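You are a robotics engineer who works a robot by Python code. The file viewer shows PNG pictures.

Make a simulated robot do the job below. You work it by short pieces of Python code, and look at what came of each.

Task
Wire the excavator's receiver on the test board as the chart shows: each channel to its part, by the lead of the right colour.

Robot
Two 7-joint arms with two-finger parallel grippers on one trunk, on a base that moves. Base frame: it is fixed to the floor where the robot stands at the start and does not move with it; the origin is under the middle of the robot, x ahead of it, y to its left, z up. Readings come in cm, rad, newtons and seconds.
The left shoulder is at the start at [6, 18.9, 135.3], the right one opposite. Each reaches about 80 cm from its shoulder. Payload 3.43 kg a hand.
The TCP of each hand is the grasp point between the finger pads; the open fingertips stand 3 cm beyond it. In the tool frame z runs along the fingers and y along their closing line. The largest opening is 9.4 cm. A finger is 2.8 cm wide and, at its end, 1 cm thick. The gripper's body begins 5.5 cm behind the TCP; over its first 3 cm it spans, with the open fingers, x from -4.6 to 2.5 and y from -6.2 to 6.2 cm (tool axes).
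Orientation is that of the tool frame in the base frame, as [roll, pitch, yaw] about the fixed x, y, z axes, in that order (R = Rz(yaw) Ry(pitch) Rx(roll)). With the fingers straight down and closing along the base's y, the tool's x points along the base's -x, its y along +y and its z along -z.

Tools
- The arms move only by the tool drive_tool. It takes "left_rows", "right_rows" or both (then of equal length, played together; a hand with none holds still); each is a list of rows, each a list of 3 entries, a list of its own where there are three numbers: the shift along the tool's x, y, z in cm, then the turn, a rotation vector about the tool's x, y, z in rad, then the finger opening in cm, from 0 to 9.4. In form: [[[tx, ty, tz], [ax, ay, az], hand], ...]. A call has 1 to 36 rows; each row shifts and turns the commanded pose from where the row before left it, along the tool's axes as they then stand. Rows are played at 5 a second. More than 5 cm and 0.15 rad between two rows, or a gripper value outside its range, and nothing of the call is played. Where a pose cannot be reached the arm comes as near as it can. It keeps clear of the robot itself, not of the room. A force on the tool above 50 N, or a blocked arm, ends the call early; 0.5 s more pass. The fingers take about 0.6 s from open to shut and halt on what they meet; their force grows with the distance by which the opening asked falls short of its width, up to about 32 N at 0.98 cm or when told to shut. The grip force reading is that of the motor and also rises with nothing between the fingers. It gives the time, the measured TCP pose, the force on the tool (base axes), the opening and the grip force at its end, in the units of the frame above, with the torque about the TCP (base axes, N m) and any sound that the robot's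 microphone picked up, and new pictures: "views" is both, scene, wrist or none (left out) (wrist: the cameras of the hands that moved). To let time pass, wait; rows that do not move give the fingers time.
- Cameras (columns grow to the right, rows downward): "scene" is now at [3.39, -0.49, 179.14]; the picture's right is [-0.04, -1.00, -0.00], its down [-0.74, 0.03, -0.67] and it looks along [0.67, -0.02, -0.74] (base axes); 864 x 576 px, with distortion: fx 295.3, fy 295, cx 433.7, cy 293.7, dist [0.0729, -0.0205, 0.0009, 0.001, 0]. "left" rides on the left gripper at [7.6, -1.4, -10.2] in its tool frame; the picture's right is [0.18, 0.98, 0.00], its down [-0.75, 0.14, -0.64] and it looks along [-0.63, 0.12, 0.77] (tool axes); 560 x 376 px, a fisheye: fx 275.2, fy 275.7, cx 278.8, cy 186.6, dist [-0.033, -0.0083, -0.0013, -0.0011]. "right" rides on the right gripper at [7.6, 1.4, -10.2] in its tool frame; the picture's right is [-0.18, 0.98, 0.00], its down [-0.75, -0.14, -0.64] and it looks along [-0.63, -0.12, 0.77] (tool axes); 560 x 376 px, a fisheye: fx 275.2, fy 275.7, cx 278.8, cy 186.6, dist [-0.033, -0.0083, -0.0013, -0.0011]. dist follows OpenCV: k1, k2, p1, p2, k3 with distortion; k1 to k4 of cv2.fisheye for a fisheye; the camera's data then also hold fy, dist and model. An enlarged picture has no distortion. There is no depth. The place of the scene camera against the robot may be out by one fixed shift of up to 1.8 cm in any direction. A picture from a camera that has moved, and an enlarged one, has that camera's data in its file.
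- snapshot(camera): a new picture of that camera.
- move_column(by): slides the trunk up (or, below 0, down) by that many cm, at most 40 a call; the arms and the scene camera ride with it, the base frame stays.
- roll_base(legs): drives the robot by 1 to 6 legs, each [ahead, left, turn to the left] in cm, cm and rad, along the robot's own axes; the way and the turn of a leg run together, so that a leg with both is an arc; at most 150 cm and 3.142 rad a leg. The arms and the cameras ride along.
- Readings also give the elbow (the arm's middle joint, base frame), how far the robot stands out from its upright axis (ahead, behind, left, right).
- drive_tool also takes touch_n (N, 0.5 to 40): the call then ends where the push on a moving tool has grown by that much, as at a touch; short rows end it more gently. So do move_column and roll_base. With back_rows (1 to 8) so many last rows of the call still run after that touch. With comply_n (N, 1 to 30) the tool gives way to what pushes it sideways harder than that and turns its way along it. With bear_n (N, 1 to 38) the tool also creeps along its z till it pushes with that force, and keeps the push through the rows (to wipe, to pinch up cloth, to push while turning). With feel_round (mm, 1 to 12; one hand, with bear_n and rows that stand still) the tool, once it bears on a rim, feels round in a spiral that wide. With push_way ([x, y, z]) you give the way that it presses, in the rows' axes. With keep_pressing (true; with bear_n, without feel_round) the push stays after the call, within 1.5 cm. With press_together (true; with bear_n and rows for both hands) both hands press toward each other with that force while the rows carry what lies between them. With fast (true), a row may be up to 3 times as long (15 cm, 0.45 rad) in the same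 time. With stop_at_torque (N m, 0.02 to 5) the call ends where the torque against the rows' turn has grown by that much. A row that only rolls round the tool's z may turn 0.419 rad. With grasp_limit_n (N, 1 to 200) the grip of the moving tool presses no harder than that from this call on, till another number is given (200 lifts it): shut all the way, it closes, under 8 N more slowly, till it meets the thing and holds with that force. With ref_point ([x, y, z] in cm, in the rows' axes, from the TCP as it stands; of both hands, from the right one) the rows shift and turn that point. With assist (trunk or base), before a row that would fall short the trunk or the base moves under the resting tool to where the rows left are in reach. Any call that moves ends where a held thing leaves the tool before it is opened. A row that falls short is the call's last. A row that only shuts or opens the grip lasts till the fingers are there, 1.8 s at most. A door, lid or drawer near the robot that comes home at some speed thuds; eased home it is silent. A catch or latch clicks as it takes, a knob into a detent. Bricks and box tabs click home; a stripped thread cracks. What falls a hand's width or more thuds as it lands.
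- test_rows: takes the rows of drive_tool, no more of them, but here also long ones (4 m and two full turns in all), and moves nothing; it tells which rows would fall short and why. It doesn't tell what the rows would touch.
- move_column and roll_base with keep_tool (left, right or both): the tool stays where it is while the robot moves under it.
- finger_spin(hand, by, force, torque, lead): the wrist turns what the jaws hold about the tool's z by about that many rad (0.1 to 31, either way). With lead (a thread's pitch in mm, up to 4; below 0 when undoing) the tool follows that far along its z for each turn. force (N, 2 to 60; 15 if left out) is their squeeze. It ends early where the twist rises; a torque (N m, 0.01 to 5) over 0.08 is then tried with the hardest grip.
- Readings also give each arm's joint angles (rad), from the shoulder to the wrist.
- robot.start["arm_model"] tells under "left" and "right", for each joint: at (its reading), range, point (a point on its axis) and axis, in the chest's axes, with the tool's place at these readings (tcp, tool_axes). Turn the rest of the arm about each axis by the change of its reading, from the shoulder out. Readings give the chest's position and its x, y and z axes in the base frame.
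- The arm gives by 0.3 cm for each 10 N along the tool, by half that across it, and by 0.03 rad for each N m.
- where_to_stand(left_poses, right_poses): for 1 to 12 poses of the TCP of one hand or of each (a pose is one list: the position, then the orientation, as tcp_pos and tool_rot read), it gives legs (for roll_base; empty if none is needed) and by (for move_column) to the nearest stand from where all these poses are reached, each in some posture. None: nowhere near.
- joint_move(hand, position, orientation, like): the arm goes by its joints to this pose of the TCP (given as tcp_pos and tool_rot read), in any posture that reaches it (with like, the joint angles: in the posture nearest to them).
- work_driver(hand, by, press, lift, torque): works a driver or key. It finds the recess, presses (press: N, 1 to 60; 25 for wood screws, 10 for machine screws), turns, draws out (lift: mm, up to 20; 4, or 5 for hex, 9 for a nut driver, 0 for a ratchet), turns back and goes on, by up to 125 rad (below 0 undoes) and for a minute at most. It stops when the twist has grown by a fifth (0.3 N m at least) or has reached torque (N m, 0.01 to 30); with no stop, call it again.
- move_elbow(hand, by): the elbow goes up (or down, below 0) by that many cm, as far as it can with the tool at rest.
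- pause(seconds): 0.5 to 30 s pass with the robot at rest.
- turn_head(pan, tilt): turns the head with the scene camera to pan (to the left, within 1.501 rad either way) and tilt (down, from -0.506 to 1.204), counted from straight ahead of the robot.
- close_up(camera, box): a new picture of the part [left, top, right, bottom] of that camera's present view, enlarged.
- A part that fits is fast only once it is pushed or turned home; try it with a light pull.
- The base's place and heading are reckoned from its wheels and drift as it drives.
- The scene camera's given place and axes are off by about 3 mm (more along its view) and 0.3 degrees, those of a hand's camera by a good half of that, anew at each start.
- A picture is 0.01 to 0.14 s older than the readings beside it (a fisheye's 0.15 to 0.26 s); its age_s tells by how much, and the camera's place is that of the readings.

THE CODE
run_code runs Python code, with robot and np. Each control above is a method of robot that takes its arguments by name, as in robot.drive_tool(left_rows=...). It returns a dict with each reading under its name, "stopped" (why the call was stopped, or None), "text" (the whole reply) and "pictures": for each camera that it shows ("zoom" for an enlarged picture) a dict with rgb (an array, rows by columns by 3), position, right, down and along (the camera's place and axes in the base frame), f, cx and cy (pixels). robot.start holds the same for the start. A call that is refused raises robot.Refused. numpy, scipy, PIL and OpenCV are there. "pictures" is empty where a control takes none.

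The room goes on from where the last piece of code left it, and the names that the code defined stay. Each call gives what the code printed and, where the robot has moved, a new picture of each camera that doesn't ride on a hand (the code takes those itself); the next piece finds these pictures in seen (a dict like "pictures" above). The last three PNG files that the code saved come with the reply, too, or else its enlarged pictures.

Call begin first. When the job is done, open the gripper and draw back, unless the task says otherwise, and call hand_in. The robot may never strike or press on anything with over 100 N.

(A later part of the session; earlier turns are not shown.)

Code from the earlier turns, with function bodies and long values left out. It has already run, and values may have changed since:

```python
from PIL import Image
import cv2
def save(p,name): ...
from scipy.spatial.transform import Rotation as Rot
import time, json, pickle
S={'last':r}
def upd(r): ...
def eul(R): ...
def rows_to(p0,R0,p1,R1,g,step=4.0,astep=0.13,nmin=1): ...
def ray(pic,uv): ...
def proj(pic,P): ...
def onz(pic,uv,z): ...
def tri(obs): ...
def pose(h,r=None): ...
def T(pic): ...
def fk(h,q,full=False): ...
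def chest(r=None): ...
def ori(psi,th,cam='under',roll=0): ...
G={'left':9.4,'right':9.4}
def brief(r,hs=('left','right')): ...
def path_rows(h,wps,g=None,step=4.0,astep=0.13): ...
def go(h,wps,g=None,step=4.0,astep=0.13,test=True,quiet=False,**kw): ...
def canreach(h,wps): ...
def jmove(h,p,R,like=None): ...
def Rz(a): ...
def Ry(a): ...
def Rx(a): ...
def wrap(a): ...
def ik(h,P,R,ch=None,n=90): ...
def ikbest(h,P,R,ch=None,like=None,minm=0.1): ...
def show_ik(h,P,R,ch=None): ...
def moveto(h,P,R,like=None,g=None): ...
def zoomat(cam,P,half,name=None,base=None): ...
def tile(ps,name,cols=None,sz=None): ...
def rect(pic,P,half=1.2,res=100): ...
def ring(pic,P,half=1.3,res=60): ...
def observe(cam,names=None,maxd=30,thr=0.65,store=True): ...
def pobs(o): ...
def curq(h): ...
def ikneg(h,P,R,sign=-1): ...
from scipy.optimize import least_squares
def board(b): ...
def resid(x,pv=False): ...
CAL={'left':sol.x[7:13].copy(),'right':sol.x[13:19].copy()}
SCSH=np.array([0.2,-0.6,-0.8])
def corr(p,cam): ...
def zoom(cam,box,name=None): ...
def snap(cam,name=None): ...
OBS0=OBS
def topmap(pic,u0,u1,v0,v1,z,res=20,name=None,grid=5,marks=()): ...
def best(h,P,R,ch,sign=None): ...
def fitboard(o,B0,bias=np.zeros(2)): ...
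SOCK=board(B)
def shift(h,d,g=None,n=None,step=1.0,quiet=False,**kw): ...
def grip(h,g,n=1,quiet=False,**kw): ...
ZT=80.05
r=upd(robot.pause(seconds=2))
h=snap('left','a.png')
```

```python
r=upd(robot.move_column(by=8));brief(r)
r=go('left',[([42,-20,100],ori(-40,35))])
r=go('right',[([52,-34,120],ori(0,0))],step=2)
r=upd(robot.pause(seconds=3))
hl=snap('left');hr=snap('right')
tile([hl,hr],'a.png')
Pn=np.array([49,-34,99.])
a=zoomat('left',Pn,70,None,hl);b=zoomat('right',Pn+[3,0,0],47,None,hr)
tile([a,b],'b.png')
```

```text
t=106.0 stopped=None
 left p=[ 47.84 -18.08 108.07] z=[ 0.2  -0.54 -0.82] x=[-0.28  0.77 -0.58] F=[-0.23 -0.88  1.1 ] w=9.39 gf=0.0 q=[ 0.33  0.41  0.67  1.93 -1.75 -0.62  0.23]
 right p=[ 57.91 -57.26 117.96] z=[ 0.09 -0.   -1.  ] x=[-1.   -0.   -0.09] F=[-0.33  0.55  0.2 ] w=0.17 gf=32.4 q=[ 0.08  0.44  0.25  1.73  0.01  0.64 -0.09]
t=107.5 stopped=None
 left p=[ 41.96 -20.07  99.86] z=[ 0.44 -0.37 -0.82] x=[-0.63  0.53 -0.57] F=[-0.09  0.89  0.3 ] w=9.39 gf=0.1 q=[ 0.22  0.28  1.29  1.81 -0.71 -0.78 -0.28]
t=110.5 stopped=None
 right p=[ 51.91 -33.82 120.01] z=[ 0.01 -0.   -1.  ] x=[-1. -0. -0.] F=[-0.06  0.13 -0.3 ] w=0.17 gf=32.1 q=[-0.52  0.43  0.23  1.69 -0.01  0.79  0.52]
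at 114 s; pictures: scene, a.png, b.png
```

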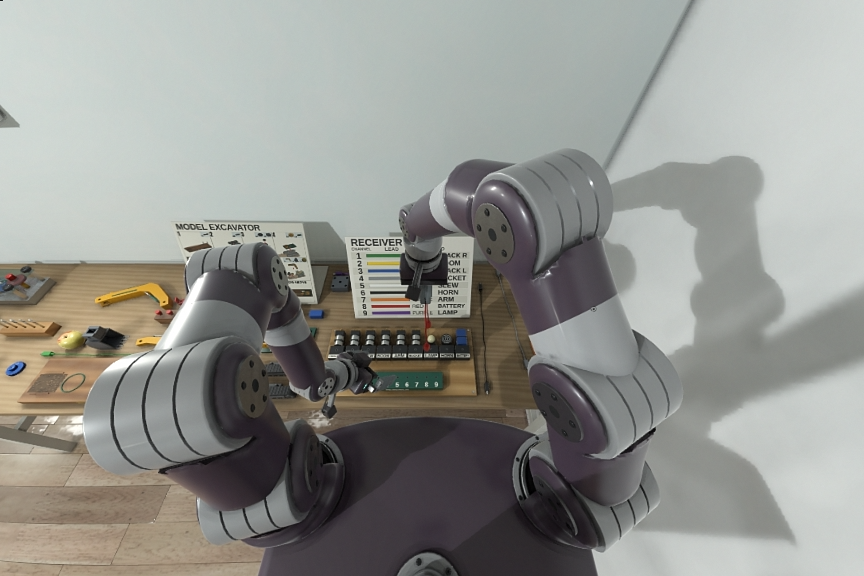

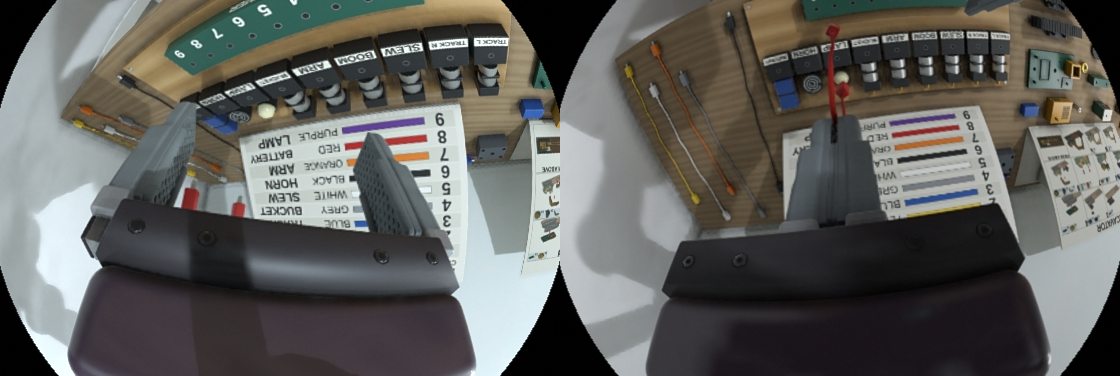

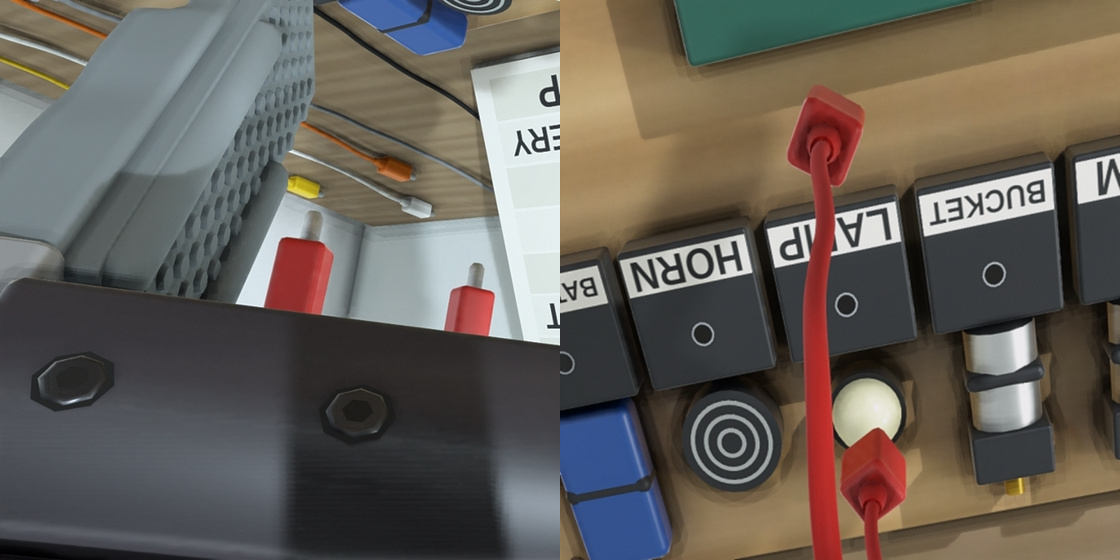

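```python
DIM=dict(w=0.6,L=2.5,rc=0.1,pr=0.25,pl=1.0)
def plug_pts(D=None):
    D=D or DIM;w,L,rc,pr,pl=D['w'],D['L'],D['rc'],D['pr'],D['pl']
    body=[]
    dirs=np.array([[1,0,0],[0,1,0],[0,0,1],[1,1,0],[1,0,1],[0,1,1],[1,1,1]],float);dirs/=np.linalg.norm(dirs,axis=1,keepdims=True)
    for sx in(-1,1):
        for sy in(-1,1):
            for sz in(-1,1):
                c=np.array([sx*(w-rc),sy*(w-rc),L/2+sz*(L/2-rc)]);body+=list(c+rc*dirs*[sx,sy,sz])
    a=np.linspace(0,2*np.pi,24,endpoint=False);ci=lambda r,z:np.stack([r*np.cos(a),r*np.sin(a),np.full(len(a),z)],1)
    pin=np.vstack([ci(pr,0),ci(pr,-pl+0.15),ci(pr-0.11,-pl)])
    rel=np.vstack([ci(0.36,L),ci(0.26,L+0.8),ci(0.2,L+2.0)])
    return np.array(body),pin,rel
# plug frame: origin at the pin's base, +z up towards the cable
def hull(uv): return cv2.convexHull(uv.astype(np.float32),returnPoints=False).ravel()
def inside(poly,pts,m=0):
    poly=poly.astype(np.float32).reshape(-1,1,2)
    return np.array([cv2.pointPolygonTest(poly,(float(p[0]),float(p[1])),True)>-m for p in pts])
def finger_polys(pic,h,pr=None,w=None):
    p,R=pr or pose(h);w=S['last'][h+'_gripper_width'] if w is None else w;out=[]
    for s in(-1,1):
        for (z0,z1,y0,y1) in((0.3,3.02,0,1.15),(-5.5,0.3,-0.2,1.55)):
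            X=np.array([[x,s*(w/2+y),z] for x in(-1.42,1.42) for y in(y0,y1) for z in(z0,z1)])@R.T+p
            if ((X-pic['position'])@pic['along']).min()<0.5: continue
            uv=proj(pic,X);out.append(uv[hull(uv)])
    return out
def contour(pic,p,R,D=None,occ=(),ds=0.08):
    parts=plug_pts(D);uvs=[proj(pic,X@R.T+p) for X in parts];hs=[hull(u) for u in uvs];polys=[u[h] for u,h in zip(uvs,hs)]
    out=[];H,W=pic['rgb'].shape[:2]
    for k in(0,1):
        h=hs[k];cen=polys[k].mean(0);I=[]
        for i in range(len(h)):
            a,b=h[i],h[(i+1)%len(h)];e=uvs[k][b]-uvs[k][a];le=np.linalg.norm(e)
            if le<1: continue
            n=np.array([e[1],-e[0]])/le
            if n@(uvs[k][a]-cen)<0: n=-n
            m=max(1,int(le/5))
            for t in (np.arange(m)+0.5)/m: I.append((k,a,b,t,n[0],n[1],*(uvs[k][a]+t*e)))
        if not I: continue
        I=np.array(I);uv=I[:,6:8];ok=(uv[:,0]>8)&(uv[:,0]<W-8)&(uv[:,1]>8)&(uv[:,1]<H-8)
        for j in range(3):
            if j!=k: ok&=~inside(polys[j],uv,2)
        for o in occ: ok&=~inside(o,uv,4)
        out.append(I[ok])
    return np.vstack(out),polys
def fitplug(pics,p,R,occs=None,rad=(16,10,6,4,3),dims=False,prior=(0.5,0.15,0.6),D=None):
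    D=dict(D or DIM);p=np.array(p,float);R=R.copy();p0=p.copy();R0=R.copy();occs=occs or [()]*len(pics)
    ims=[cv2.GaussianBlur(np.sqrt(q['rgb'].astype(np.float32))*16,(0,0),1.2) for q in pics]
    keys=['w','L','pr','pl'] if dims else []
    for rd in rad:
        data=[]
        for q,im,oc in zip(pics,ims,occs):
            I,_=contour(q,p,R,D,oc)
            if len(I)==0: continue
            t=np.arange(-rd-1,rd+1.01,0.5)
            X=(I[:,6:7]+I[:,4:5]*t).astype(np.float32);Y=(I[:,7:8]+I[:,5:6]*t).astype(np.float32)
            pr=cv2.remap(im,X,Y,cv2.INTER_LINEAR);g=np.linalg.norm(pr[:,4:]-pr[:,:-4],axis=2);tt=t[2:-2]
            gw=np.minimum(g,25+0.3*g)*np.exp(-0.5*(tt/(0.9*rd))**2);j=gw.argmax(1);gm=g[np.arange(len(j)),j]
            data.append((q,I,I[:,6:8]+I[:,4:6]*tt[j][:,None],np.clip(gm/15,0,1)))
        def f(x):
            pp=p+x[:3];RR=Rot.from_rotvec(x[3:6]).as_matrix()@R;DD=dict(D)
            for i,k in enumerate(keys): DD[k]=D[k]+x[6+i]
            parts=plug_pts(DD);res=[]
            for q,I,tg,wt in data:
                Xs=np.array([parts[int(k)][int(a)]*(1-t)+parts[int(k)][int(b)]*t for k,a,b,t in I[:,:4]])
                res.append(((proj(q,Xs@RR.T+pp)-tg)*I[:,4:6]).sum(1)*wt)
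            rv=Rot.from_matrix(RR@R0.T).as_rotvec()
            res.append((pp-p0)/prior[0]);res.append(rv[:2]/prior[1]);res.append(rv[2:]/prior[2])
            return np.concatenate(res)
        s=least_squares(f,np.zeros(6+len(keys)),loss='cauchy',f_scale=max(1,rd/4),max_nfev=8,diff_step=None,x_scale=0.1)
        p=p+s.x[:3];R=Rot.from_rotvec(s.x[3:6]).as_matrix()@R
        for i,k in enumerate(keys): D[k]+=s.x[6+i]
    wt=np.concatenate([d[3] for d in data]);e=s.fun[:len(wt)]
    q=float(np.mean((np.abs(e)<1.2)&(wt>0.5)))
    return p,R,q,D
def overlay(pic,p,R,D=None,occ=(),crop=None,pts=()):
    im=pic['rgb'].copy();I,polys=contour(pic,p,R,D,occ)
    for u in I[:,6:8]: cv2.circle(im,(int(round(u[0]*8)),int(round(u[1]*8))),8,(0,255,255),-1,cv2.LINE_AA,3)
    for X in pts: cv2.drawMarker(im,tuple(int(round(v)) for v in proj(pic,X)[0]),(255,0,255),cv2.MARKER_CROSS,9,1)
    if crop:
        c=proj(pic,p+R[:,2]*0.8)[0];H,W=im.shape[:2];x=int(np.clip(c[0]-crop//2,0,W-crop));y=int(np.clip(c[1]-crop//2,0,H-crop));im=im[y:y+crop,x:x+crop]
    return im
def pinfo(p,R):
    yaw=(np.degrees(np.arctan2(R[1,0],R[0,0]))+45)%90-45
    return 'base %s up %s tilt %.1f yaw %.1f'%(p,R[:,2],np.degrees(np.arccos(R[2,2])),yaw)
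Pb,e=tri([(a,(305,245)),(b,(268,128))]);print(Pb,e)
print(onz(b,[(262,143),(314,487)],Pb[2]+2.5))
r=go('left',[([44.5,-28,101.5],ori(-45,35))],g=5)
r=upd(robot.pause(seconds=0.5))
hl=snap('left');a=zoomat('left',Pb+[0,0,1],60,None,hl)
b=zoomat('right',Pb+[0,0,1],47)
tile([a,b],'b.png')
```

```text
[ 48.2  -33.71  98.45] [0.092, 0.092]
[[ 48.21 -33.73 100.95]
 [ 55.33 -33.88 100.95]]
t=114.5 stopped=None
 left p=[ 44.57 -28.07 101.61] z=[ 0.41 -0.4  -0.82] x=[-0.58  0.58 -0.57] F=[-0.99  0.48  0.1 ] w=5.06 gf=0.1 q=[-0.18  0.25  1.21  1.8  -0.52 -0.71 -0.11]
at 115 s; pictures: scene, b.png
```

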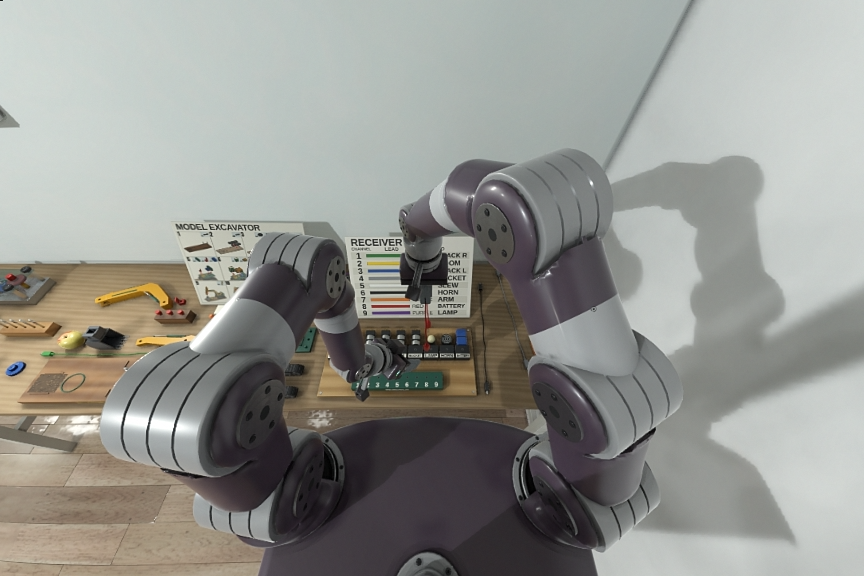

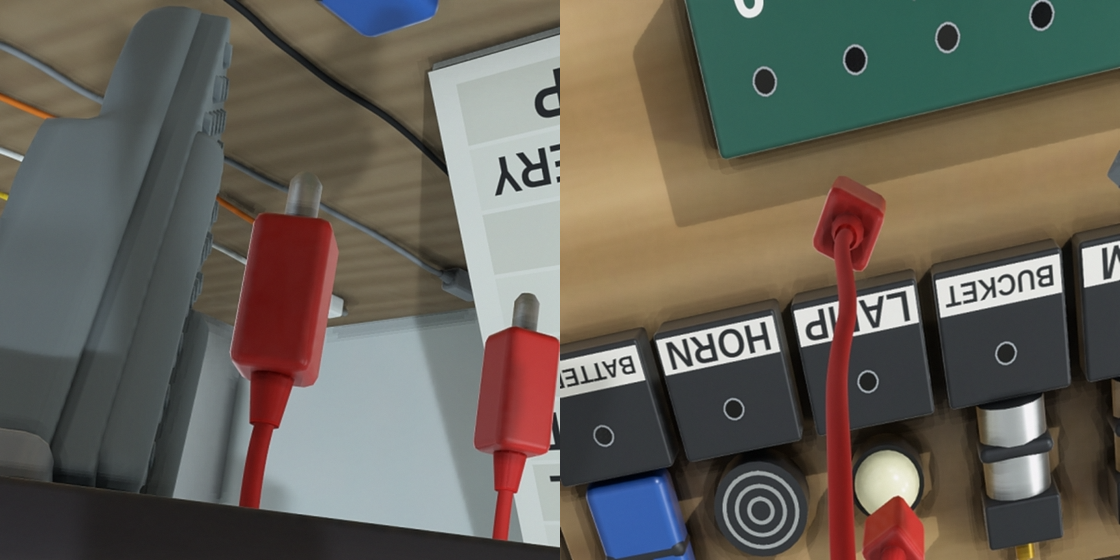

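```python
Pt,e=tri([(a,(273,372)),(b,(288,226))]);print(Pt,e)
t0=time.time()
for y0 in(-35,35):
    p,R,q,D=fitplug([a,b],Pt-[0,0,2.5],Rz(np.radians(y0)),dims=False)
    print(pinfo(p,R),q,time.time()-t0)
    if y0==-35 or q>qb: pb,Rb,qb=p,R,q
p,R,q,D=fitplug([a,b],pb,Rb,dims=True,rad=(8,5,3,3));print(pinfo(p,R),q,D)
tile([overlay(a,p,R,D),overlay(b,p,R,D)],'b.png')
```

```text
[ 48.09 -33.74 100.88] [0.079, 0.079]
base [ 48.13 -33.78  98.39] up [-0.02 -0.01  1.  ] tilt 1.3 yaw -31.5 0.7006369426751592 0.5589714050292969
base [ 48.11 -33.79  98.41] up [-0.   -0.03  1.  ] tilt 1.8 yaw 30.1 0.5253164556962026 1.117602825164795
base [ 48.13 -33.78  98.4 ] up [-0.03  0.    1.  ] tilt 1.6 yaw -33.1 0.7467532467532467 {'w': np.float64(0.6095324801331655), 'L': np.float64(2.485477738781011), 'rc': 0.1, 'pr': np.float64(0.27203486801279464), 'pl': np.float64(0.9844799059654901)}
at 115 s; pictures: b.png
```

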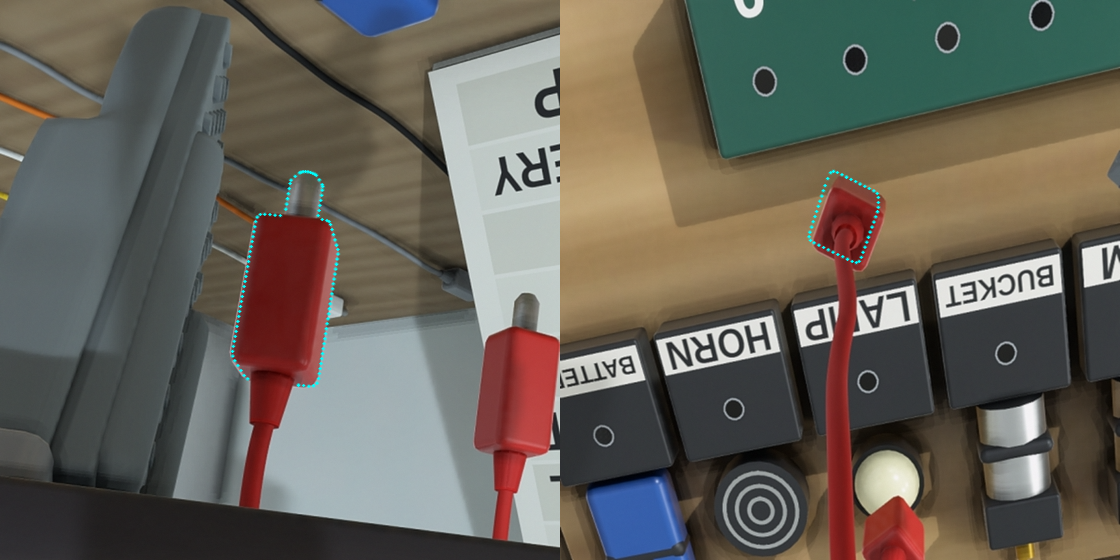

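```python
def fitplug(pics,p,R,occs=None,rad=(18,12,8,5,3,3),dims=False,prior=(0.5,0.15,0.6),D=None,so=0.05,offs=None):
    D=dict(D or DIM);p=np.array(p,float);R=R.copy();p0=p.copy();R0=R.copy();occs=occs or [()]*len(pics)
    ims=[cv2.GaussianBlur(np.sqrt(q['rgb'].astype(np.float32))*16,(0,0),1.2) for q in pics]
    keys=['w','L','pr','pl'] if dims else []
    nk=len(keys);npx=len(pics);offs=np.zeros((npx,3)) if offs is None else offs.copy()
    for rd in rad:
        data=[]
        for ii,(q,im,oc) in enumerate(zip(pics,ims,occs)):
            I,_=contour(q,p+offs[ii],R,D,oc)
            if len(I)==0: continue
            t=np.arange(-rd-1,rd+1.01,0.5)
            X=(I[:,6:7]+I[:,4:5]*t).astype(np.float32);Y=(I[:,7:8]+I[:,5:6]*t).astype(np.float32)
            pr=cv2.remap(im,X,Y,cv2.INTER_LINEAR);g=np.linalg.norm(pr[:,4:]-pr[:,:-4],axis=2);tt=t[2:-2]
            gw=np.minimum(g,25+0.3*g)*np.exp(-0.5*(tt/(0.9*rd))**2);j=gw.argmax(1);gm=g[np.arange(len(j)),j]
            data.append((ii,q,I,I[:,6:8]+I[:,4:6]*tt[j][:,None],np.clip(gm/15,0,1)))
        def f(x):
            pp=p+x[:3];RR=Rot.from_rotvec(x[3:6]).as_matrix()@R;DD=dict(D)
            for i,k in enumerate(keys): DD[k]=D[k]+x[6+i]
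            oo=offs.copy();oo[1:]+=x[6+nk:].reshape(-1,3)
            parts=plug_pts(DD);A=np.vstack(parts[:2]);res=[]
            for ii,q,I,tg,wt in data:
                ba=(I[:,0]*len(parts[0])).astype(int);t=I[:,3:4]
                Xs=A[ba+I[:,1].astype(int)]*(1-t)+A[ba+I[:,2].astype(int)]*t
                res.append(((proj(q,Xs@RR.T+pp+oo[ii])-tg)*I[:,4:6]).sum(1))
            rv=Rot.from_matrix(RR@R0.T).as_rotvec()
            res+=[(pp-p0)/prior[0],rv[:2]/prior[1],rv[2:]/prior[2],oo[1:].ravel()/so]
            return np.concatenate(res)
        wt=np.concatenate([d[4] for d in data]);n=len(wt);x=np.zeros(6+nk+3*(npx-1));r0=f(x)
        J=np.stack([(f(x+1e-4*e)-r0)/1e-4 for e in np.eye(len(x))],1)
        for it in range(10):
            e=r0+J@x;w=np.ones(len(e));sc=max(1,rd/4)*(3 if it<2 else 1)
            w[:n]=wt/np.sqrt(1+(e[:n]/sc)**2)
            x=np.linalg.lstsq(J*w[:,None],-r0*w,rcond=None)[0]
        e=(r0+J@x)[:n]
        p=p+x[:3];R=Rot.from_rotvec(x[3:6]).as_matrix()@R;offs[1:]+=x[6+nk:].reshape(-1,3)
        for i,k in enumerate(keys): D[k]+=x[6+i]
    good=(np.abs(e)<1.3)&(wt>0.5);qs=[];k=0
    for d in data: qs.append(round(float(good[k:k+len(d[4])].mean()),2));k+=len(d[4])
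    return dict(p=p,R=R,q=qs,D=D,offs=offs,pics=pics,occs=occs)
def showfit(F,name='b.png',crop=None,pts=()):
    tile([overlay(q,F['p']+o,F['R'],F['D'],oc,crop,pts) for q,o,oc in zip(F['pics'],F['offs'],F['occs'])],name)
def fitmulti(pics,p,yaws=(-30,0,30),R0=np.eye(3),**kw):
    Fs=[fitplug(pics,p,Rz(np.radians(y))@R0,**kw) for y in yaws]
    return max(Fs,key=lambda F:sum(F['q']))
F=fitmulti([a,b],Pt-[0,0,2.5]);print(pinfo(F['p'],F['R']),F['q'],F['offs'])
F=fitplug([a,b],F['p'],F['R'],dims=True,rad=(8,5,3,3),offs=F['offs']);print(pinfo(F['p'],F['R']),F['q'],F['offs'],F['D'])
showfit(F)
```

```text
base [ 48.23 -33.88  98.37] up [-0.08  0.04  1.  ] tilt 5.3 yaw -31.7 [0.82, 0.91] [[0.   0.   0.  ]
 [0.19 0.06 0.02]]
base [ 48.29 -33.95  98.34] up [-0.08  0.05  1.  ] tilt 5.7 yaw -32.4 [0.88, 0.92] [[ 0.    0.    0.  ]
 [ 0.15  0.11 -0.  ]] {'w': np.float64(0.6074919071965478), 'L': np.float64(2.523727616257951), 'rc': 0.1, 'pr': np.float64(0.274717073245046), 'pl': np.float64(1.0571681134922892)}
at 115 s; pictures: b.png
```

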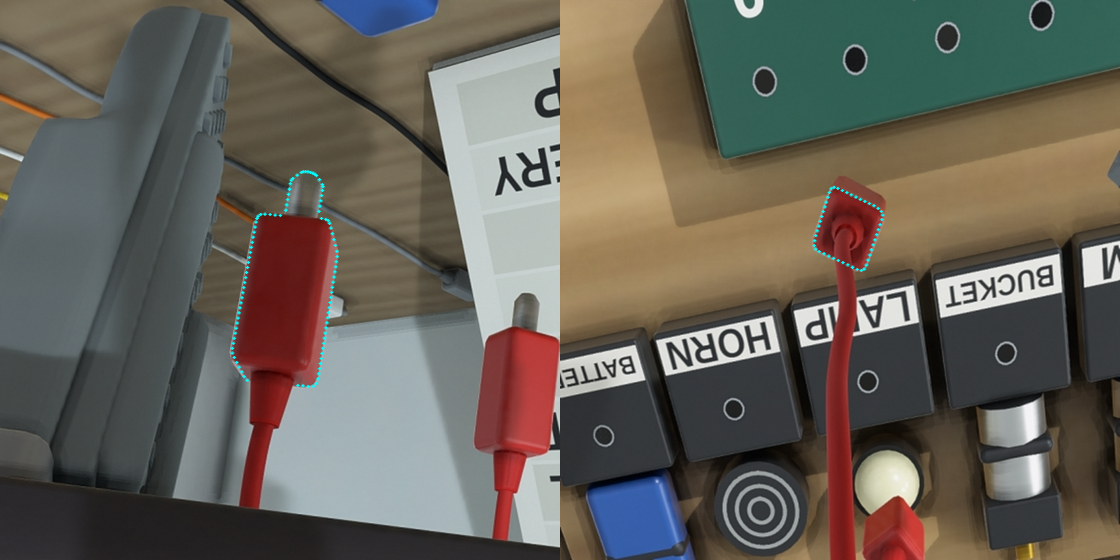

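```python
import inspect
def feat(q):
    x=q['rgb'].astype(np.float32);s=x.sum(2,keepdims=True)
    return cv2.GaussianBlur(np.concatenate([(x+10)/(s+30)*400,np.sqrt(s/3)*16*0.8],2),(0,0),1.2)
def fitplug(pics,p,R,occs=None,rad=(18,12,8,5,3,3),dims=False,prior=(0.5,0.15,0.6),D=None,so=0.05,offs=None):
    D=dict(D or DIM);p=np.array(p,float);R=R.copy();p0=p.copy();R0=R.copy();occs=occs or [()]*len(pics)
    ims=[feat(q) for q in pics]
    keys=['w','L','pr','pl'] if dims else []
    nk=len(keys);npx=len(pics);offs=np.zeros((npx,3)) if offs is None else offs.copy()
    for rd in rad:
        data=[]
        for ii,(q,im,oc) in enumerate(zip(pics,ims,occs)):
            I,_=contour(q,p+offs[ii],R,D,oc)
            if len(I)==0: continue
            t=np.arange(-rd-1,rd+1.01,0.5)
            X=(I[:,6:7]+I[:,4:5]*t).astype(np.float32);Y=(I[:,7:8]+I[:,5:6]*t).astype(np.float32)
            pr=cv2.remap(im,X,Y,cv2.INTER_LINEAR);g=np.linalg.norm(pr[:,4:]-pr[:,:-4],axis=2);tt=t[2:-2]
            gw=g*np.exp(-0.5*(tt/(1.2*rd))**2);j=gw.argmax(1);gm=g[np.arange(len(j)),j]
            data.append((ii,q,I,I[:,6:8]+I[:,4:6]*tt[j][:,None],np.clip(gm/12,0,1)))
        def f(x):
            pp=p+x[:3];RR=Rot.from_rotvec(x[3:6]).as_matrix()@R;DD=dict(D)
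            for i,k in enumerate(keys): DD[k]=D[k]+x[6+i]
            oo=offs.copy();oo[1:]+=x[6+nk:].reshape(-1,3)
            parts=plug_pts(DD);A=np.vstack(parts[:2]);res=[]
            for ii,q,I,tg,wt in data:
                ba=(I[:,0]*len(parts[0])).astype(int);t=I[:,3:4]
                Xs=A[ba+I[:,1].astype(int)]*(1-t)+A[ba+I[:,2].astype(int)]*t
                res.append(((proj(q,Xs@RR.T+pp+oo[ii])-tg)*I[:,4:6]).sum(1))
            rv=Rot.from_matrix(RR@R0.T).as_rotvec()
            res+=[(pp-p0)/prior[0],rv[:2]/prior[1],rv[2:]/prior[2],oo[1:].ravel()/so]
            return np.concatenate(res)
        wt=np.concatenate([d[4] for d in data]);n=len(wt);x=np.zeros(6+nk+3*(npx-1));r0=f(x)
        J=np.stack([(f(x+1e-4*e)-r0)/1e-4 for e in np.eye(len(x))],1)
        for it in range(10):
            e=r0+J@x;w=np.ones(len(e));sc=max(1,rd/4)*(3 if it<2 else 1)
            w[:n]=wt/np.sqrt(1+(e[:n]/sc)**2)
            x=np.linalg.lstsq(J*w[:,None],-r0*w,rcond=None)[0]
        e=(r0+J@x)[:n]
        p=p+x[:3];R=Rot.from_rotvec(x[3:6]).as_matrix()@R;offs[1:]+=x[6+nk:].reshape(-1,3)
        for i,k in enumerate(keys): D[k]+=x[6+i]
    good=(np.abs(e)<1.3)&(wt>0.5);qs=[];k=0
    for d in data: qs.append(round(float(good[k:k+len(d[4])].mean()),2));k+=len(d[4])
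    return dict(p=p,R=R,q=qs,D=D,offs=offs,pics=pics,occs=occs)
DIM.update(pr=0.27,pl=1.0)
F=fitmulti([a,b],Pt-[0,0,2.5]);print(pinfo(F['p'],F['R']),F['q'],F['offs'])
F=fitplug([a,b],F['p'],F['R'],dims=True,rad=(8,5,3,3),offs=F['offs']);print(pinfo(F['p'],F['R']),F['q'],F['offs'],F['D'])
showfit(F)
```

```text
base [ 48.22 -33.88  98.38] up [-0.08  0.05  1.  ] tilt 5.3 yaw -31.7 [0.84, 0.87] [[0.   0.   0.  ]
 [0.21 0.05 0.03]]
base [ 48.3  -33.96  98.35] up [-0.09  0.05  0.99] tilt 5.9 yaw -33.1 [0.84, 0.94] [[0.   0.   0.  ]
 [0.15 0.12 0.  ]] {'w': np.float64(0.6125698854247389), 'L': np.float64(2.5181423653589836), 'rc': 0.1, 'pr': np.float64(0.27747665082662853), 'pl': np.float64(1.0573131247098826)}
at 115 s; pictures: b.png
```

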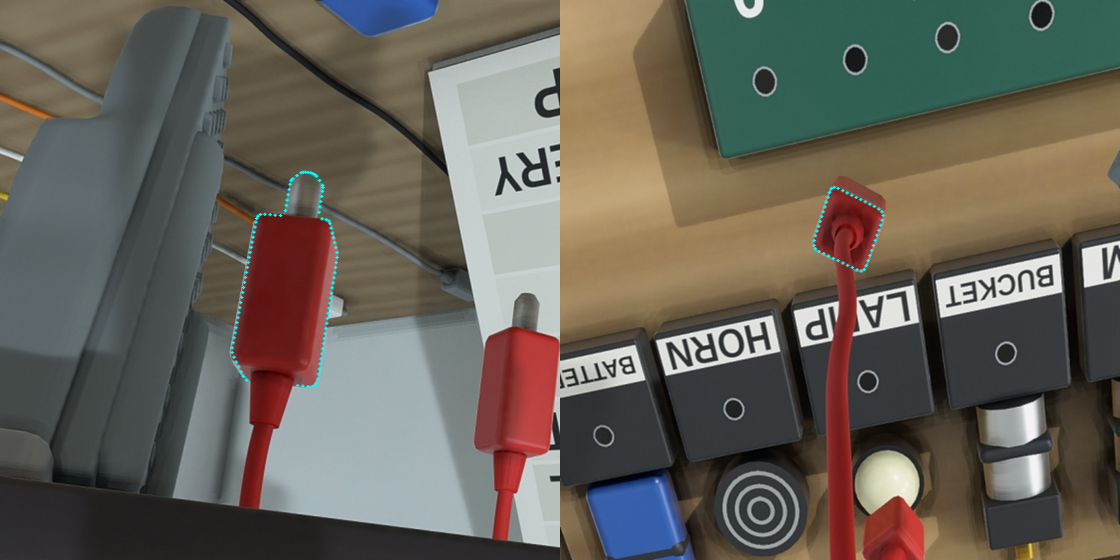

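```python
PHI=35
def hv(psi): return np.array([np.cos(np.radians(psi)),np.sin(np.radians(psi)),0])
def tcp_for(base,psi): return np.array(base)-1.22*hv(psi)+[0,0,3.56]
def fixto(h,P,R,tol=0.06,n=2):
    for i in range(n):
        p,Rr=pose(h)
        if np.linalg.norm(p-P)<tol and Rot.from_matrix(Rr.T@R).magnitude()<0.008: break
        go(h,[(P,R)],test=False,quiet=True,step=1)
def intool(F,h='left',pr=None):
    p,R=pr or pose(h)
    return R.T@(F['p']-p),R.T@F['R']
base=np.array([48.15,-33.8,98.4]);psi=-32
Pg=tcp_for(base,psi);Rg=ori(psi,PHI)
r=go('left',[(Pg-3.5*hv(psi),Rg)],g=3.6,step=1.5,quiet=True)
r=go('left',[(Pg,Rg)],step=1.0)
r=upd(robot.pause(seconds=0.5))
a=zoomat('left',base+[0,0,1],60);b=zoomat('right',base+[0,0,1],47)
F=fitplug([a,b],base,Rz(np.radians(psi)),occs=[finger_polys(a,'left'),finger_polys(b,'left')],prior=(0.5,0.02,0.3))
print(pinfo(F['p'],F['R']),F['q'],F['offs'][1],intool(F)[0])
showfit(F)
```

```text
t=117.4 stopped=None
 left p=[ 46.85 -33.13 101.78] z=[ 0.49 -0.3  -0.82] x=[-0.7   0.43 -0.57] F=[0.29 0.21 0.  ] w=3.62 gf=0.0 q=[-0.49  0.27  1.18  1.71 -0.05 -0.63 -0.01]
base [ 48.25 -33.78  98.49] up [-0.05 -0.01  1.  ] tilt 2.7 yaw -37.9 [0.86, 0.44] [0.06 0.02 0.02] [0.6  0.16 3.59]
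at 118 s; pictures: scene, b.png
```

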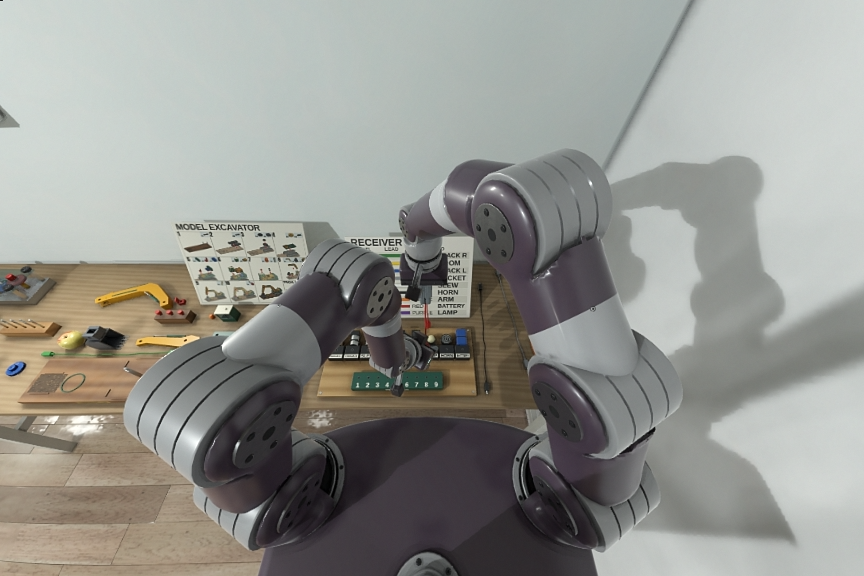

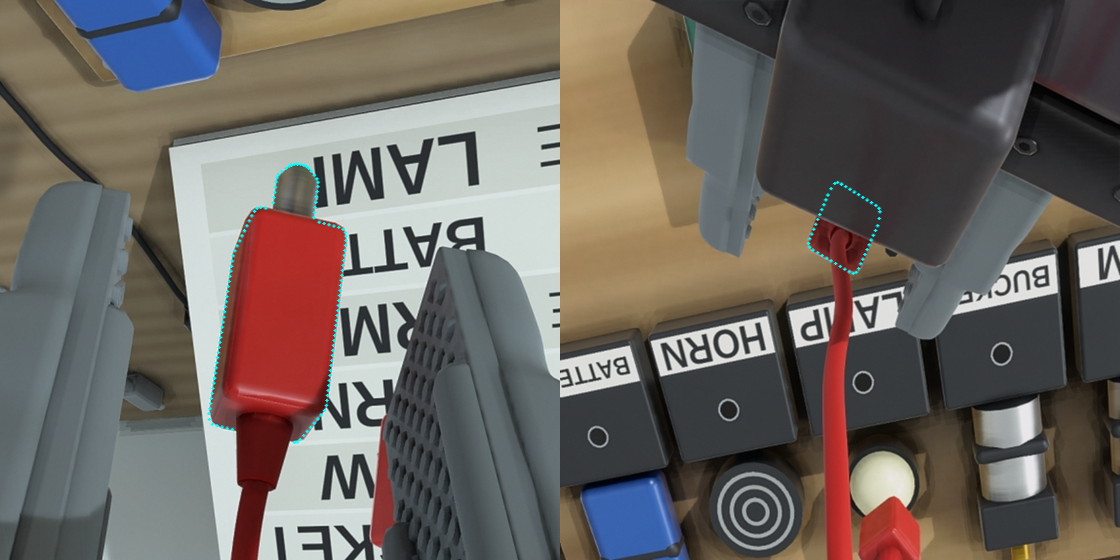

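```python
def tshift(h,d,rv=(0,0,0),n=1,g=None,quiet=True,**kw):
    if g is not None: G[h]=g
    rows=[[(np.array(d,float)/n).tolist(),(np.array(rv,float)/n).tolist(),G[h]]]*n
    r=upd(robot.drive_tool(**{h+'_rows':rows},**kw))
    if not quiet or r['stopped']: brief(r,(h,))
    return r
BT=np.array([1.04,0,3.62])
d=intool(F)[0]-BT
r=tshift('left',d,n=2,g=2.2)
r=grip('left',0,n=2)
r=upd(robot.pause(seconds=0.5))
RT=ori(0,PHI).T   # plug axes in the tool frame
def heldfit(h='left',bt=BT,Rt=None,name='b.png',extra=None,prior=(0.3,0.05,0.1)):
    p,R=pose(h);Rt=RT if Rt is None else Rt
    a=zoomat(h,p+R@bt+R@Rt[:,2]*0.8,47)
    pics=[a]+(extra or [])
    F=fitplug(pics,p+R@bt,R@Rt,occs=[finger_polys(q,h) for q in pics],prior=prior)
    F['bt'],F['Rt']=intool(F,h)
    F['tip']=F['bt']-F['Rt'][:,2]*DIM['pl']
    up=F['Rt'][:,2]
    print('in tool base',F['bt'],'tip',F['tip'],'pitch %.1f side %.1f'%(np.degrees(np.arctan2(-up[0],-up[2])),np.degrees(np.arcsin(up[1]))),F['q'])
    if name: showfit(F,name)
    return F
F=heldfit()
```

```text
t=119.6 stopped=None
 left p=[ 47.47 -33.1  102.03] z=[ 0.49 -0.3  -0.82] x=[-0.7   0.43 -0.57] F=[-0.21 -0.56 -0.6 ] w=1.17 gf=31.9 q=[-0.48  0.27  1.17  1.71 -0.07 -0.61 -0.01]
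in tool base [ 1.52 -0.2   3.1 ] tip [ 2.06 -0.19  3.94] pitch 32.9 side -0.2 [0.87]
at 120 s; pictures: scene, b.png
```

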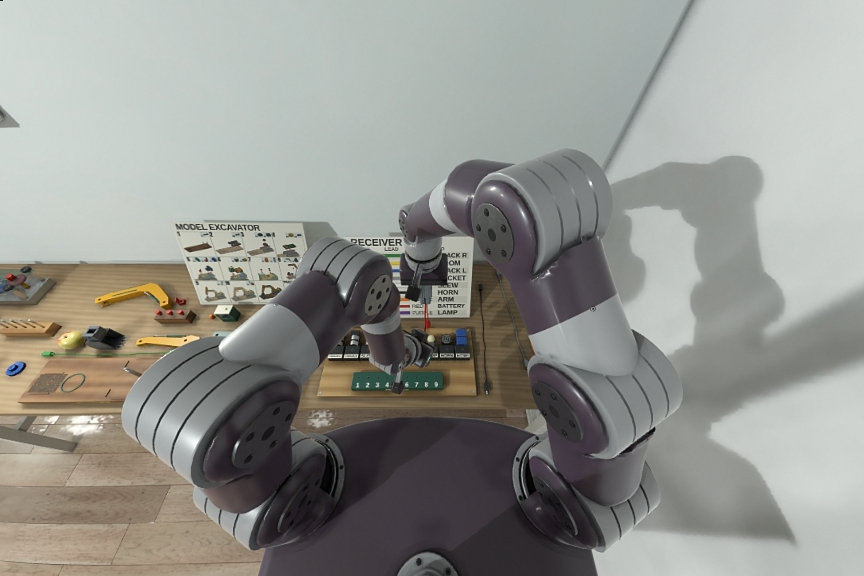

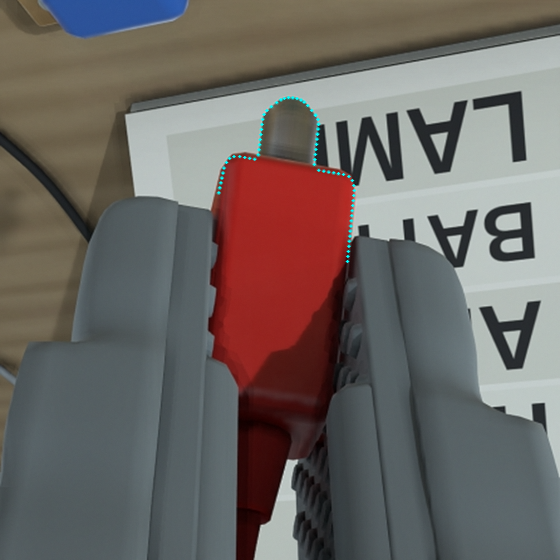

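```python
def go2(L,Rr,step=2.0,astep=0.1,quiet=False,**kw):
    pl,Rl=pose('left');pr,Rr0=pose('right')
    L=(pl,Rl) if L is None else (np.array(L[0],float),Rl if L[1] is None else L[1])
    Rr=(pr,Rr0) if Rr is None else (np.array(Rr[0],float),Rr0 if Rr[1] is None else Rr[1])
    n=max(len(rows_to(pl,Rl,*L,0,step,astep)),len(rows_to(pr,Rr0,*Rr,0,step,astep)));n=min(n,36)
    a=rows_to(pl,Rl,*L,G['left'],5,0.15,n);b=rows_to(pr,Rr0,*Rr,G['right'],5,0.15,n)
    t=robot.test_rows(left_rows=a,right_rows=b)['text']
    if 'every row is in reach' not in t: print('NOT MOVED',t);raise RuntimeError('reach')
    r=upd(robot.drive_tool(left_rows=a,right_rows=b,**kw))
    if not quiet or r['stopped']: brief(r)
    return r
def slide(F,bt_exp,h='left'):
    p,R=pose(h);c=R.T@(F['pics'][0]['position']-p);d=F['bt']-c;d/=np.linalg.norm(d)
    return c+d*((bt_exp-c)@d)
HELD=dict(bt=slide(F,BT),pitch=34.5)
def tipt(): a=np.radians(HELD['pitch']);return HELD['bt']+DIM['pl']*np.array([np.sin(a),0,np.cos(a)])
def above(name,psi,dz):
    R=ori(psi,HELD['pitch']);return SOCK[name]+[0,0,dz]-R@tipt(),R
print(HELD,tipt())
r=go2(above('BATTERY',-30,6),([61,-54.5,104.5],ori(-60,0)))
r=go2(above('BATTERY',-30,1.0),([60,-54,99],None),step=1)
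r=upd(robot.pause(seconds=0.5))
def look_ring(name,h='left',out='b.png'):
    p,R=pose(h);a=zoomat(h,SOCK[name]+[0,0,0.6],47)
    X,sc=ring(a,SOCK[name],half=1.2);tip=p+R@tipt()
    print('ring',X,'score %.2f'%sc,'ring-model',X-SOCK[name],'tip',tip,'ring-tip',X-tip)
    im=a['rgb'].copy()
    for Y,c in((tip,(255,0,255)),(SOCK[name],(0,255,255)),(np.r_[tip[:2],SOCK[name][2]],(255,255,0))): cv2.drawMarker(im,tuple(int(round(v)) for v in proj(a,Y)[0]),c,cv2.MARKER_CROSS,9,1)
    if out: Image.fromarray(im).save(out)
    return X,sc,tip,a,im
X,sc,tip,a,im=look_ring('BATTERY')
zoom('scene',[380,270,560,400],'a.png');
```

```text
{'bt': array([ 1.25, -0.13,  3.72]), 'pitch': 34.5} [ 1.82 -0.13  4.55]
t=124.1 stopped=None
 left p=[ 54.44 -44.83  94.18] z=[ 0.49 -0.29 -0.82] x=[-0.71  0.41 -0.57] F=[0.56 0.64 0.2 ] w=1.17 gf=32.4 q=[-0.68  0.81  0.94  1.16  0.23 -0.38 -0.09]
 right p=[ 61.19 -54.68 104.39] z=[ 0.    0.01 -1.  ] x=[-0.5   0.87  0.  ] F=[ 0.33 -0.55 -0.1 ] w=0.17 gf=32.4 q=[0.01 0.83 0.32 1.45 0.01 0.55 1.03]
t=125.9 stopped=None
 left p=[ 54.54 -44.56  89.28] z=[ 0.49 -0.29 -0.82] x=[-0.71  0.41 -0.57] F=[ 0.97 -1.12 -0.2 ] w=1.17 gf=32.4 q=[-0.67  1.    0.91  1.03  0.21 -0.41 -0.07]
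 right p=[ 59.93 -53.9   99.13] z=[ 0.    0.01 -1.  ] x=[-0.5   0.87  0.  ] F=[0.72 0.48 0.3 ] w=0.17 gf=31.9 q=[-0.    0.92  0.37  1.41  0.01  0.44  1.04]
ring [ 55.28 -45.28  83.45] score 0.93 ring-model [-0.1   0.01  0.  ] tip [ 55.43 -45.23  84.55] ring-tip [-0.15 -0.05 -1.1 ]
at 127 s; pictures: scene, b.png, a.png
```

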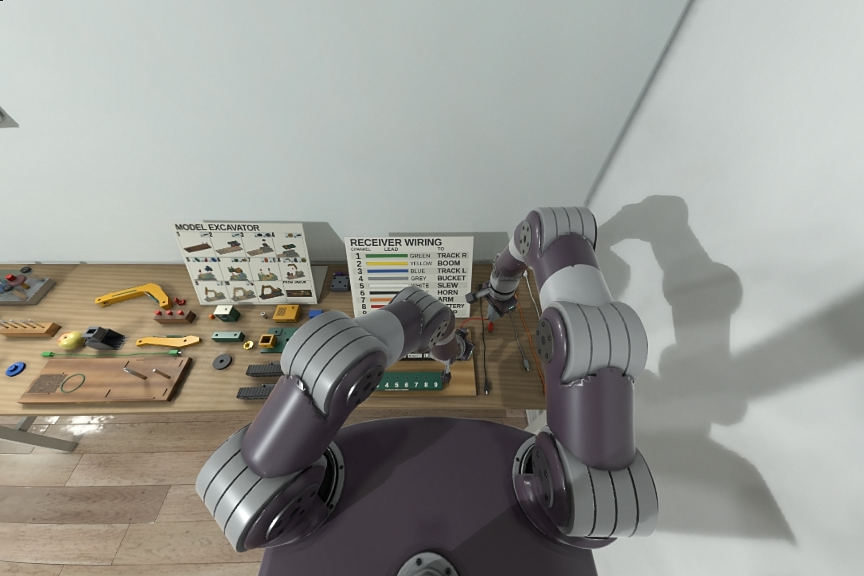

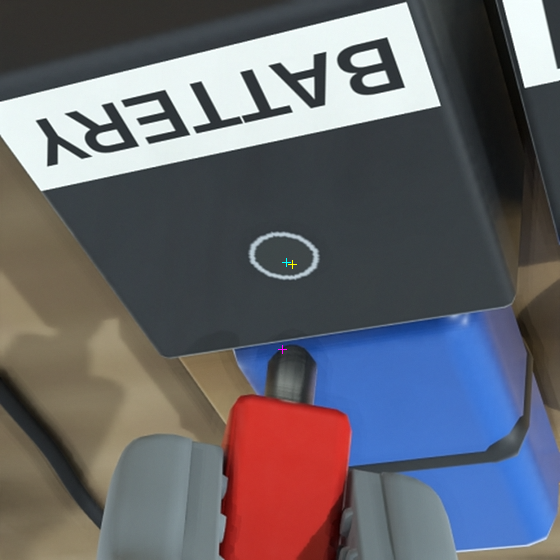

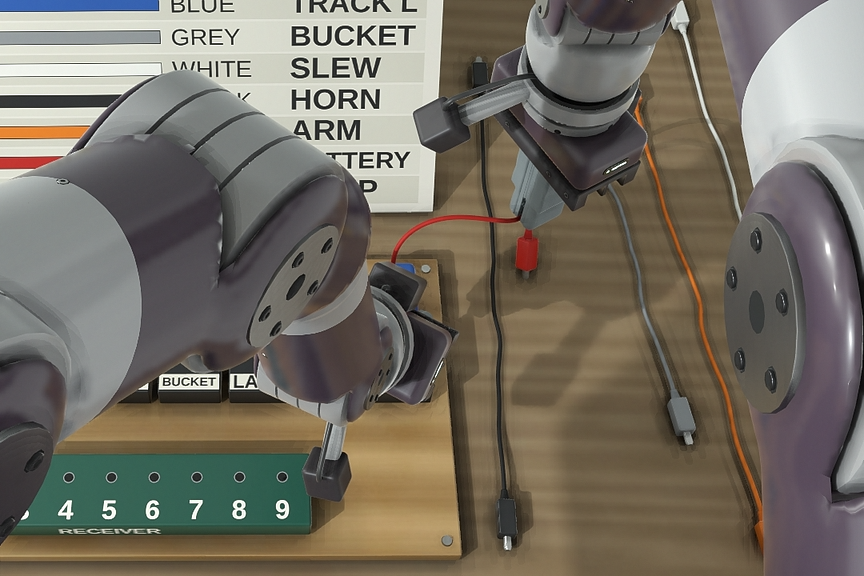

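```python
F0=F
for q in (F0['pics'][0],a,hl):
    p,R=q['pose'];print(np.round(R.T@(q['position']-p),3).tolist(),np.round(R.T@q['along'],4).tolist(),q['f'],q['cx'],q['cy'])
print(proj(F0['pics'][0],F0['pics'][0]['pose'][0]+F0['pics'][0]['pose'][1]@tipt()))
F=heldfit(bt=HELD['bt'],prior=(0.03,0.02,0.05))
```

```text
[7.401, -1.606, -10.449] [-0.6282, 0.1171, 0.7692] 1518.3 248.5 623.9
[7.31, -1.429, -10.295] [-0.6295, 0.1162, 0.7683] 1365.7 255.4 818.8
[7.463, -1.536, -10.293] [-0.6304, 0.1172, 0.7675] 275.2 278.8 186.6
[[291.45 109.98]]
in tool base [1.25 0.   3.7 ] tip [1.77 0.01 4.55] pitch 31.7 side -0.2 [0.84]
at 127 s; pictures: b.png
```

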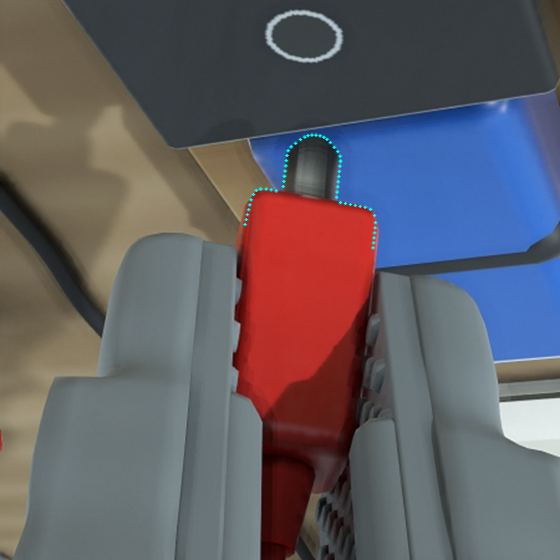

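```python
EXT={'left':{},'right':{}};EXTR={'left':{},'right':{}}
for o in OBS0:
    if o['cam']!='scene':
        p,R=o['pose'];EXT[o['cam']][o['t']]=R.T@(o['o']-p)
for h in EXT: print(h,len(EXT[h]),np.mean(list(EXT[h].values()),0),np.std(list(EXT[h].values()),0))
def corr(p,cam):
    q=T(p)
    if q.get('C'): return q
    q=dict(q);q['C']=True;q['cam']=cam
    if cam=='scene':
        q['position']=q['position']+chest()[1]@SCSH
    else:
        pp,R=pose(cam);c=CAL[cam];t=S['last']['t']
        A=np.stack([q['right'],q['down'],q['along']],1)
        e=R.T@(q['position']-pp);nom=np.array([7.6,-1.4 if cam=='left' else 1.4,-10.2])
        if np.linalg.norm(e-nom)>0.6: print('WARN stale pose',cam,e)
        elif not FROZEN[cam]: EXT[cam][t]=e;EXTR[cam][t]=R.T@A
        ext=np.mean(list(EXT[cam].values()),0);E=Rot.from_matrix(np.array(list(EXTR[cam].values()))).mean().as_matrix()
        Rf=Rot.from_matrix(np.array([R,A@E.T])).mean().as_matrix()
        pf=(pp+q['position']-Rf@ext)/2
        A=Rf@Rot.from_rotvec(c[3:]).as_matrix()@E
        q['position']=pf+Rf@(ext+c[:3]);q['right'],q['down'],q['along']=A.T.copy()
        q['pose']=(pf,Rf)
    return q
FROZEN={'left':False,'right':False}
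def heldfit(h='left',bt=BT,Rt=None,name='b.png',prior=(0.3,0.05,0.1),a=None):
    Rt=RT if Rt is None else Rt
    if a is None:
        p,R=pose(h);a=zoomat(h,p+R@bt+R@Rt[:,2]*0.5,47)
    p,R=a['pose']
    F=fitplug([a],p+R@bt,R@Rt,occs=[finger_polys(a,h,(p,R))],prior=prior)
    F['bt'],F['Rt']=intool(F,h,(p,R));F['tip']=F['bt']-F['Rt'][:,2]*DIM['pl'];F['c']=R.T@(a['position']-p)
    up=F['Rt'][:,2];F['pitch']=np.degrees(np.arctan2(-up[0],-up[2]))
    print('in tool base',F['bt'],'tip',F['tip'],'pitch %.1f side %.1f'%(F['pitch'],np.degrees(np.arcsin(up[1]))),F['q'])
    if name: showfit(F,name)
    return F
def slide(F,tip_exp):
    d=F['tip']-F['c'];d/=np.linalg.norm(d)
    return F['c']+d*((tip_exp-F['c'])@d)
def tipt(): return HELD['tip']
def look_ring(name,h='left',out='b.png',refit=True):
    p,R=pose(h);a=zoomat(h,(SOCK[name]+p+R@HELD['tip']+[0,0,1])/2,47);p,R=a['pose']
    if refit:
        Rt=ori(0,HELD['pitch']).T
        F=heldfit(h,HELD['tip']+Rt[:,2]*DIM['pl'],Rt,None,(0.03,0.02,0.05),a)
        if F['q'][0]>0.5: HELD['tip']=slide(F,HELD['tip'])
    X,sc=ring(a,SOCK[name],half=1.2);tip=p+R@tipt()
    print('ring',X,'score %.2f'%sc,'ring-model',X-SOCK[name],'tip',tip,'ring-tip',X-tip)
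    im=a['rgb'].copy()
    for Y,c in((tip,(255,0,255)),(SOCK[name],(0,255,255)),(np.r_[tip[:2],SOCK[name][2]],(255,255,0))): cv2.drawMarker(im,tuple(int(round(v)) for v in proj(a,Y)[0]),c,cv2.MARKER_CROSS,9,1)
    if out: Image.fromarray(im).save(out)
    return X,sc,tip,a,im
HELD=dict(tip=np.array([1.77,0,4.55]),pitch=34.5)
X,sc,tip,a,im=look_ring('BATTERY');print(HELD)
```

```text
left 4 [  7.66  -1.48 -10.29] [0.07 0.1  0.06]
right 9 [  7.62   1.5  -10.34] [0.06 0.08 0.06]
in tool base [1.31 0.03 3.74] tip [1.83 0.02 4.59] pitch 31.8 side 0.3 [0.86]
ring [ 55.23 -45.24  83.45] score 0.93 ring-model [-0.14  0.04  0.  ] tip [ 55.54 -45.12  84.52] ring-tip [-0.31 -0.12 -1.07]
{'tip': array([1.84, 0.02, 4.57]), 'pitch': 34.5}
at 127 s; pictures: b.png
```

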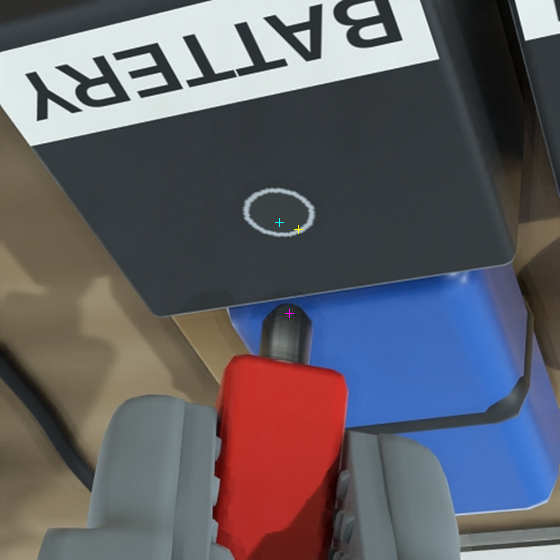

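```python
def corr_xy(X,tip,name,psi,wf=0.6):
    hh=hv(psi);ll=hv(psi+90)
    return ll*((X-tip)@ll)+hh*(wf*((X-tip)@hh)+(1-wf)*((SOCK[name]-tip)@hh))
d=corr_xy(X,tip,'BATTERY',-30);print(d)
r=shift('left',d+[0,0,-0.6],n=3,quiet=True);r=upd(robot.pause(seconds=0.5))
X,sc,tip,a,im1=look_ring('BATTERY',out=None,refit=False)
d=corr_xy(X,tip,'BATTERY',-30);print(d)
r=shift('left',d,n=1,quiet=True)
r=shift('left',[0,0,-1.0],step=0.1,touch_n=3)
X,sc,tip,a,im2=look_ring('BATTERY',out=None,refit=False)
tile([im1,im2],'b.png')
```

```text
[-0.26 -0.15 -0.  ]
ring [ 55.3  -45.33  83.45] score 0.90 ring-model [-0.08 -0.05  0.  ] tip [ 55.36 -45.36  83.86] ring-tip [-0.06  0.03 -0.42]
[-0.05  0.02 -0.  ]
t=131.1 stopped=stopped in row 10 (left hand): the force on the tool changed by as much as was asked; the commanded pose now lies on the row's line, as far along as the tool got
 left p=[ 54.23 -44.81  88.17] z=[ 0.5  -0.28 -0.82] x=[-0.71  0.41 -0.57] F=[ 1.47 -0.35 -0.5 ] w=1.17 gf=31.8 q=[-0.68  1.06  0.89  1.    0.24 -0.42 -0.09]
 !! stopped in row 10 (left hand): the force on the tool changed by as much as was asked; the commanded pose now lies on the row's line, as far along as the tool got
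ring [ 55.47 -45.45  83.45] score 0.72 ring-model [ 0.09 -0.16  0.  ] tip [ 55.27 -45.38  83.29] ring-tip [ 0.2  -0.07  0.16]
at 131 s; pictures: scene, b.png
```

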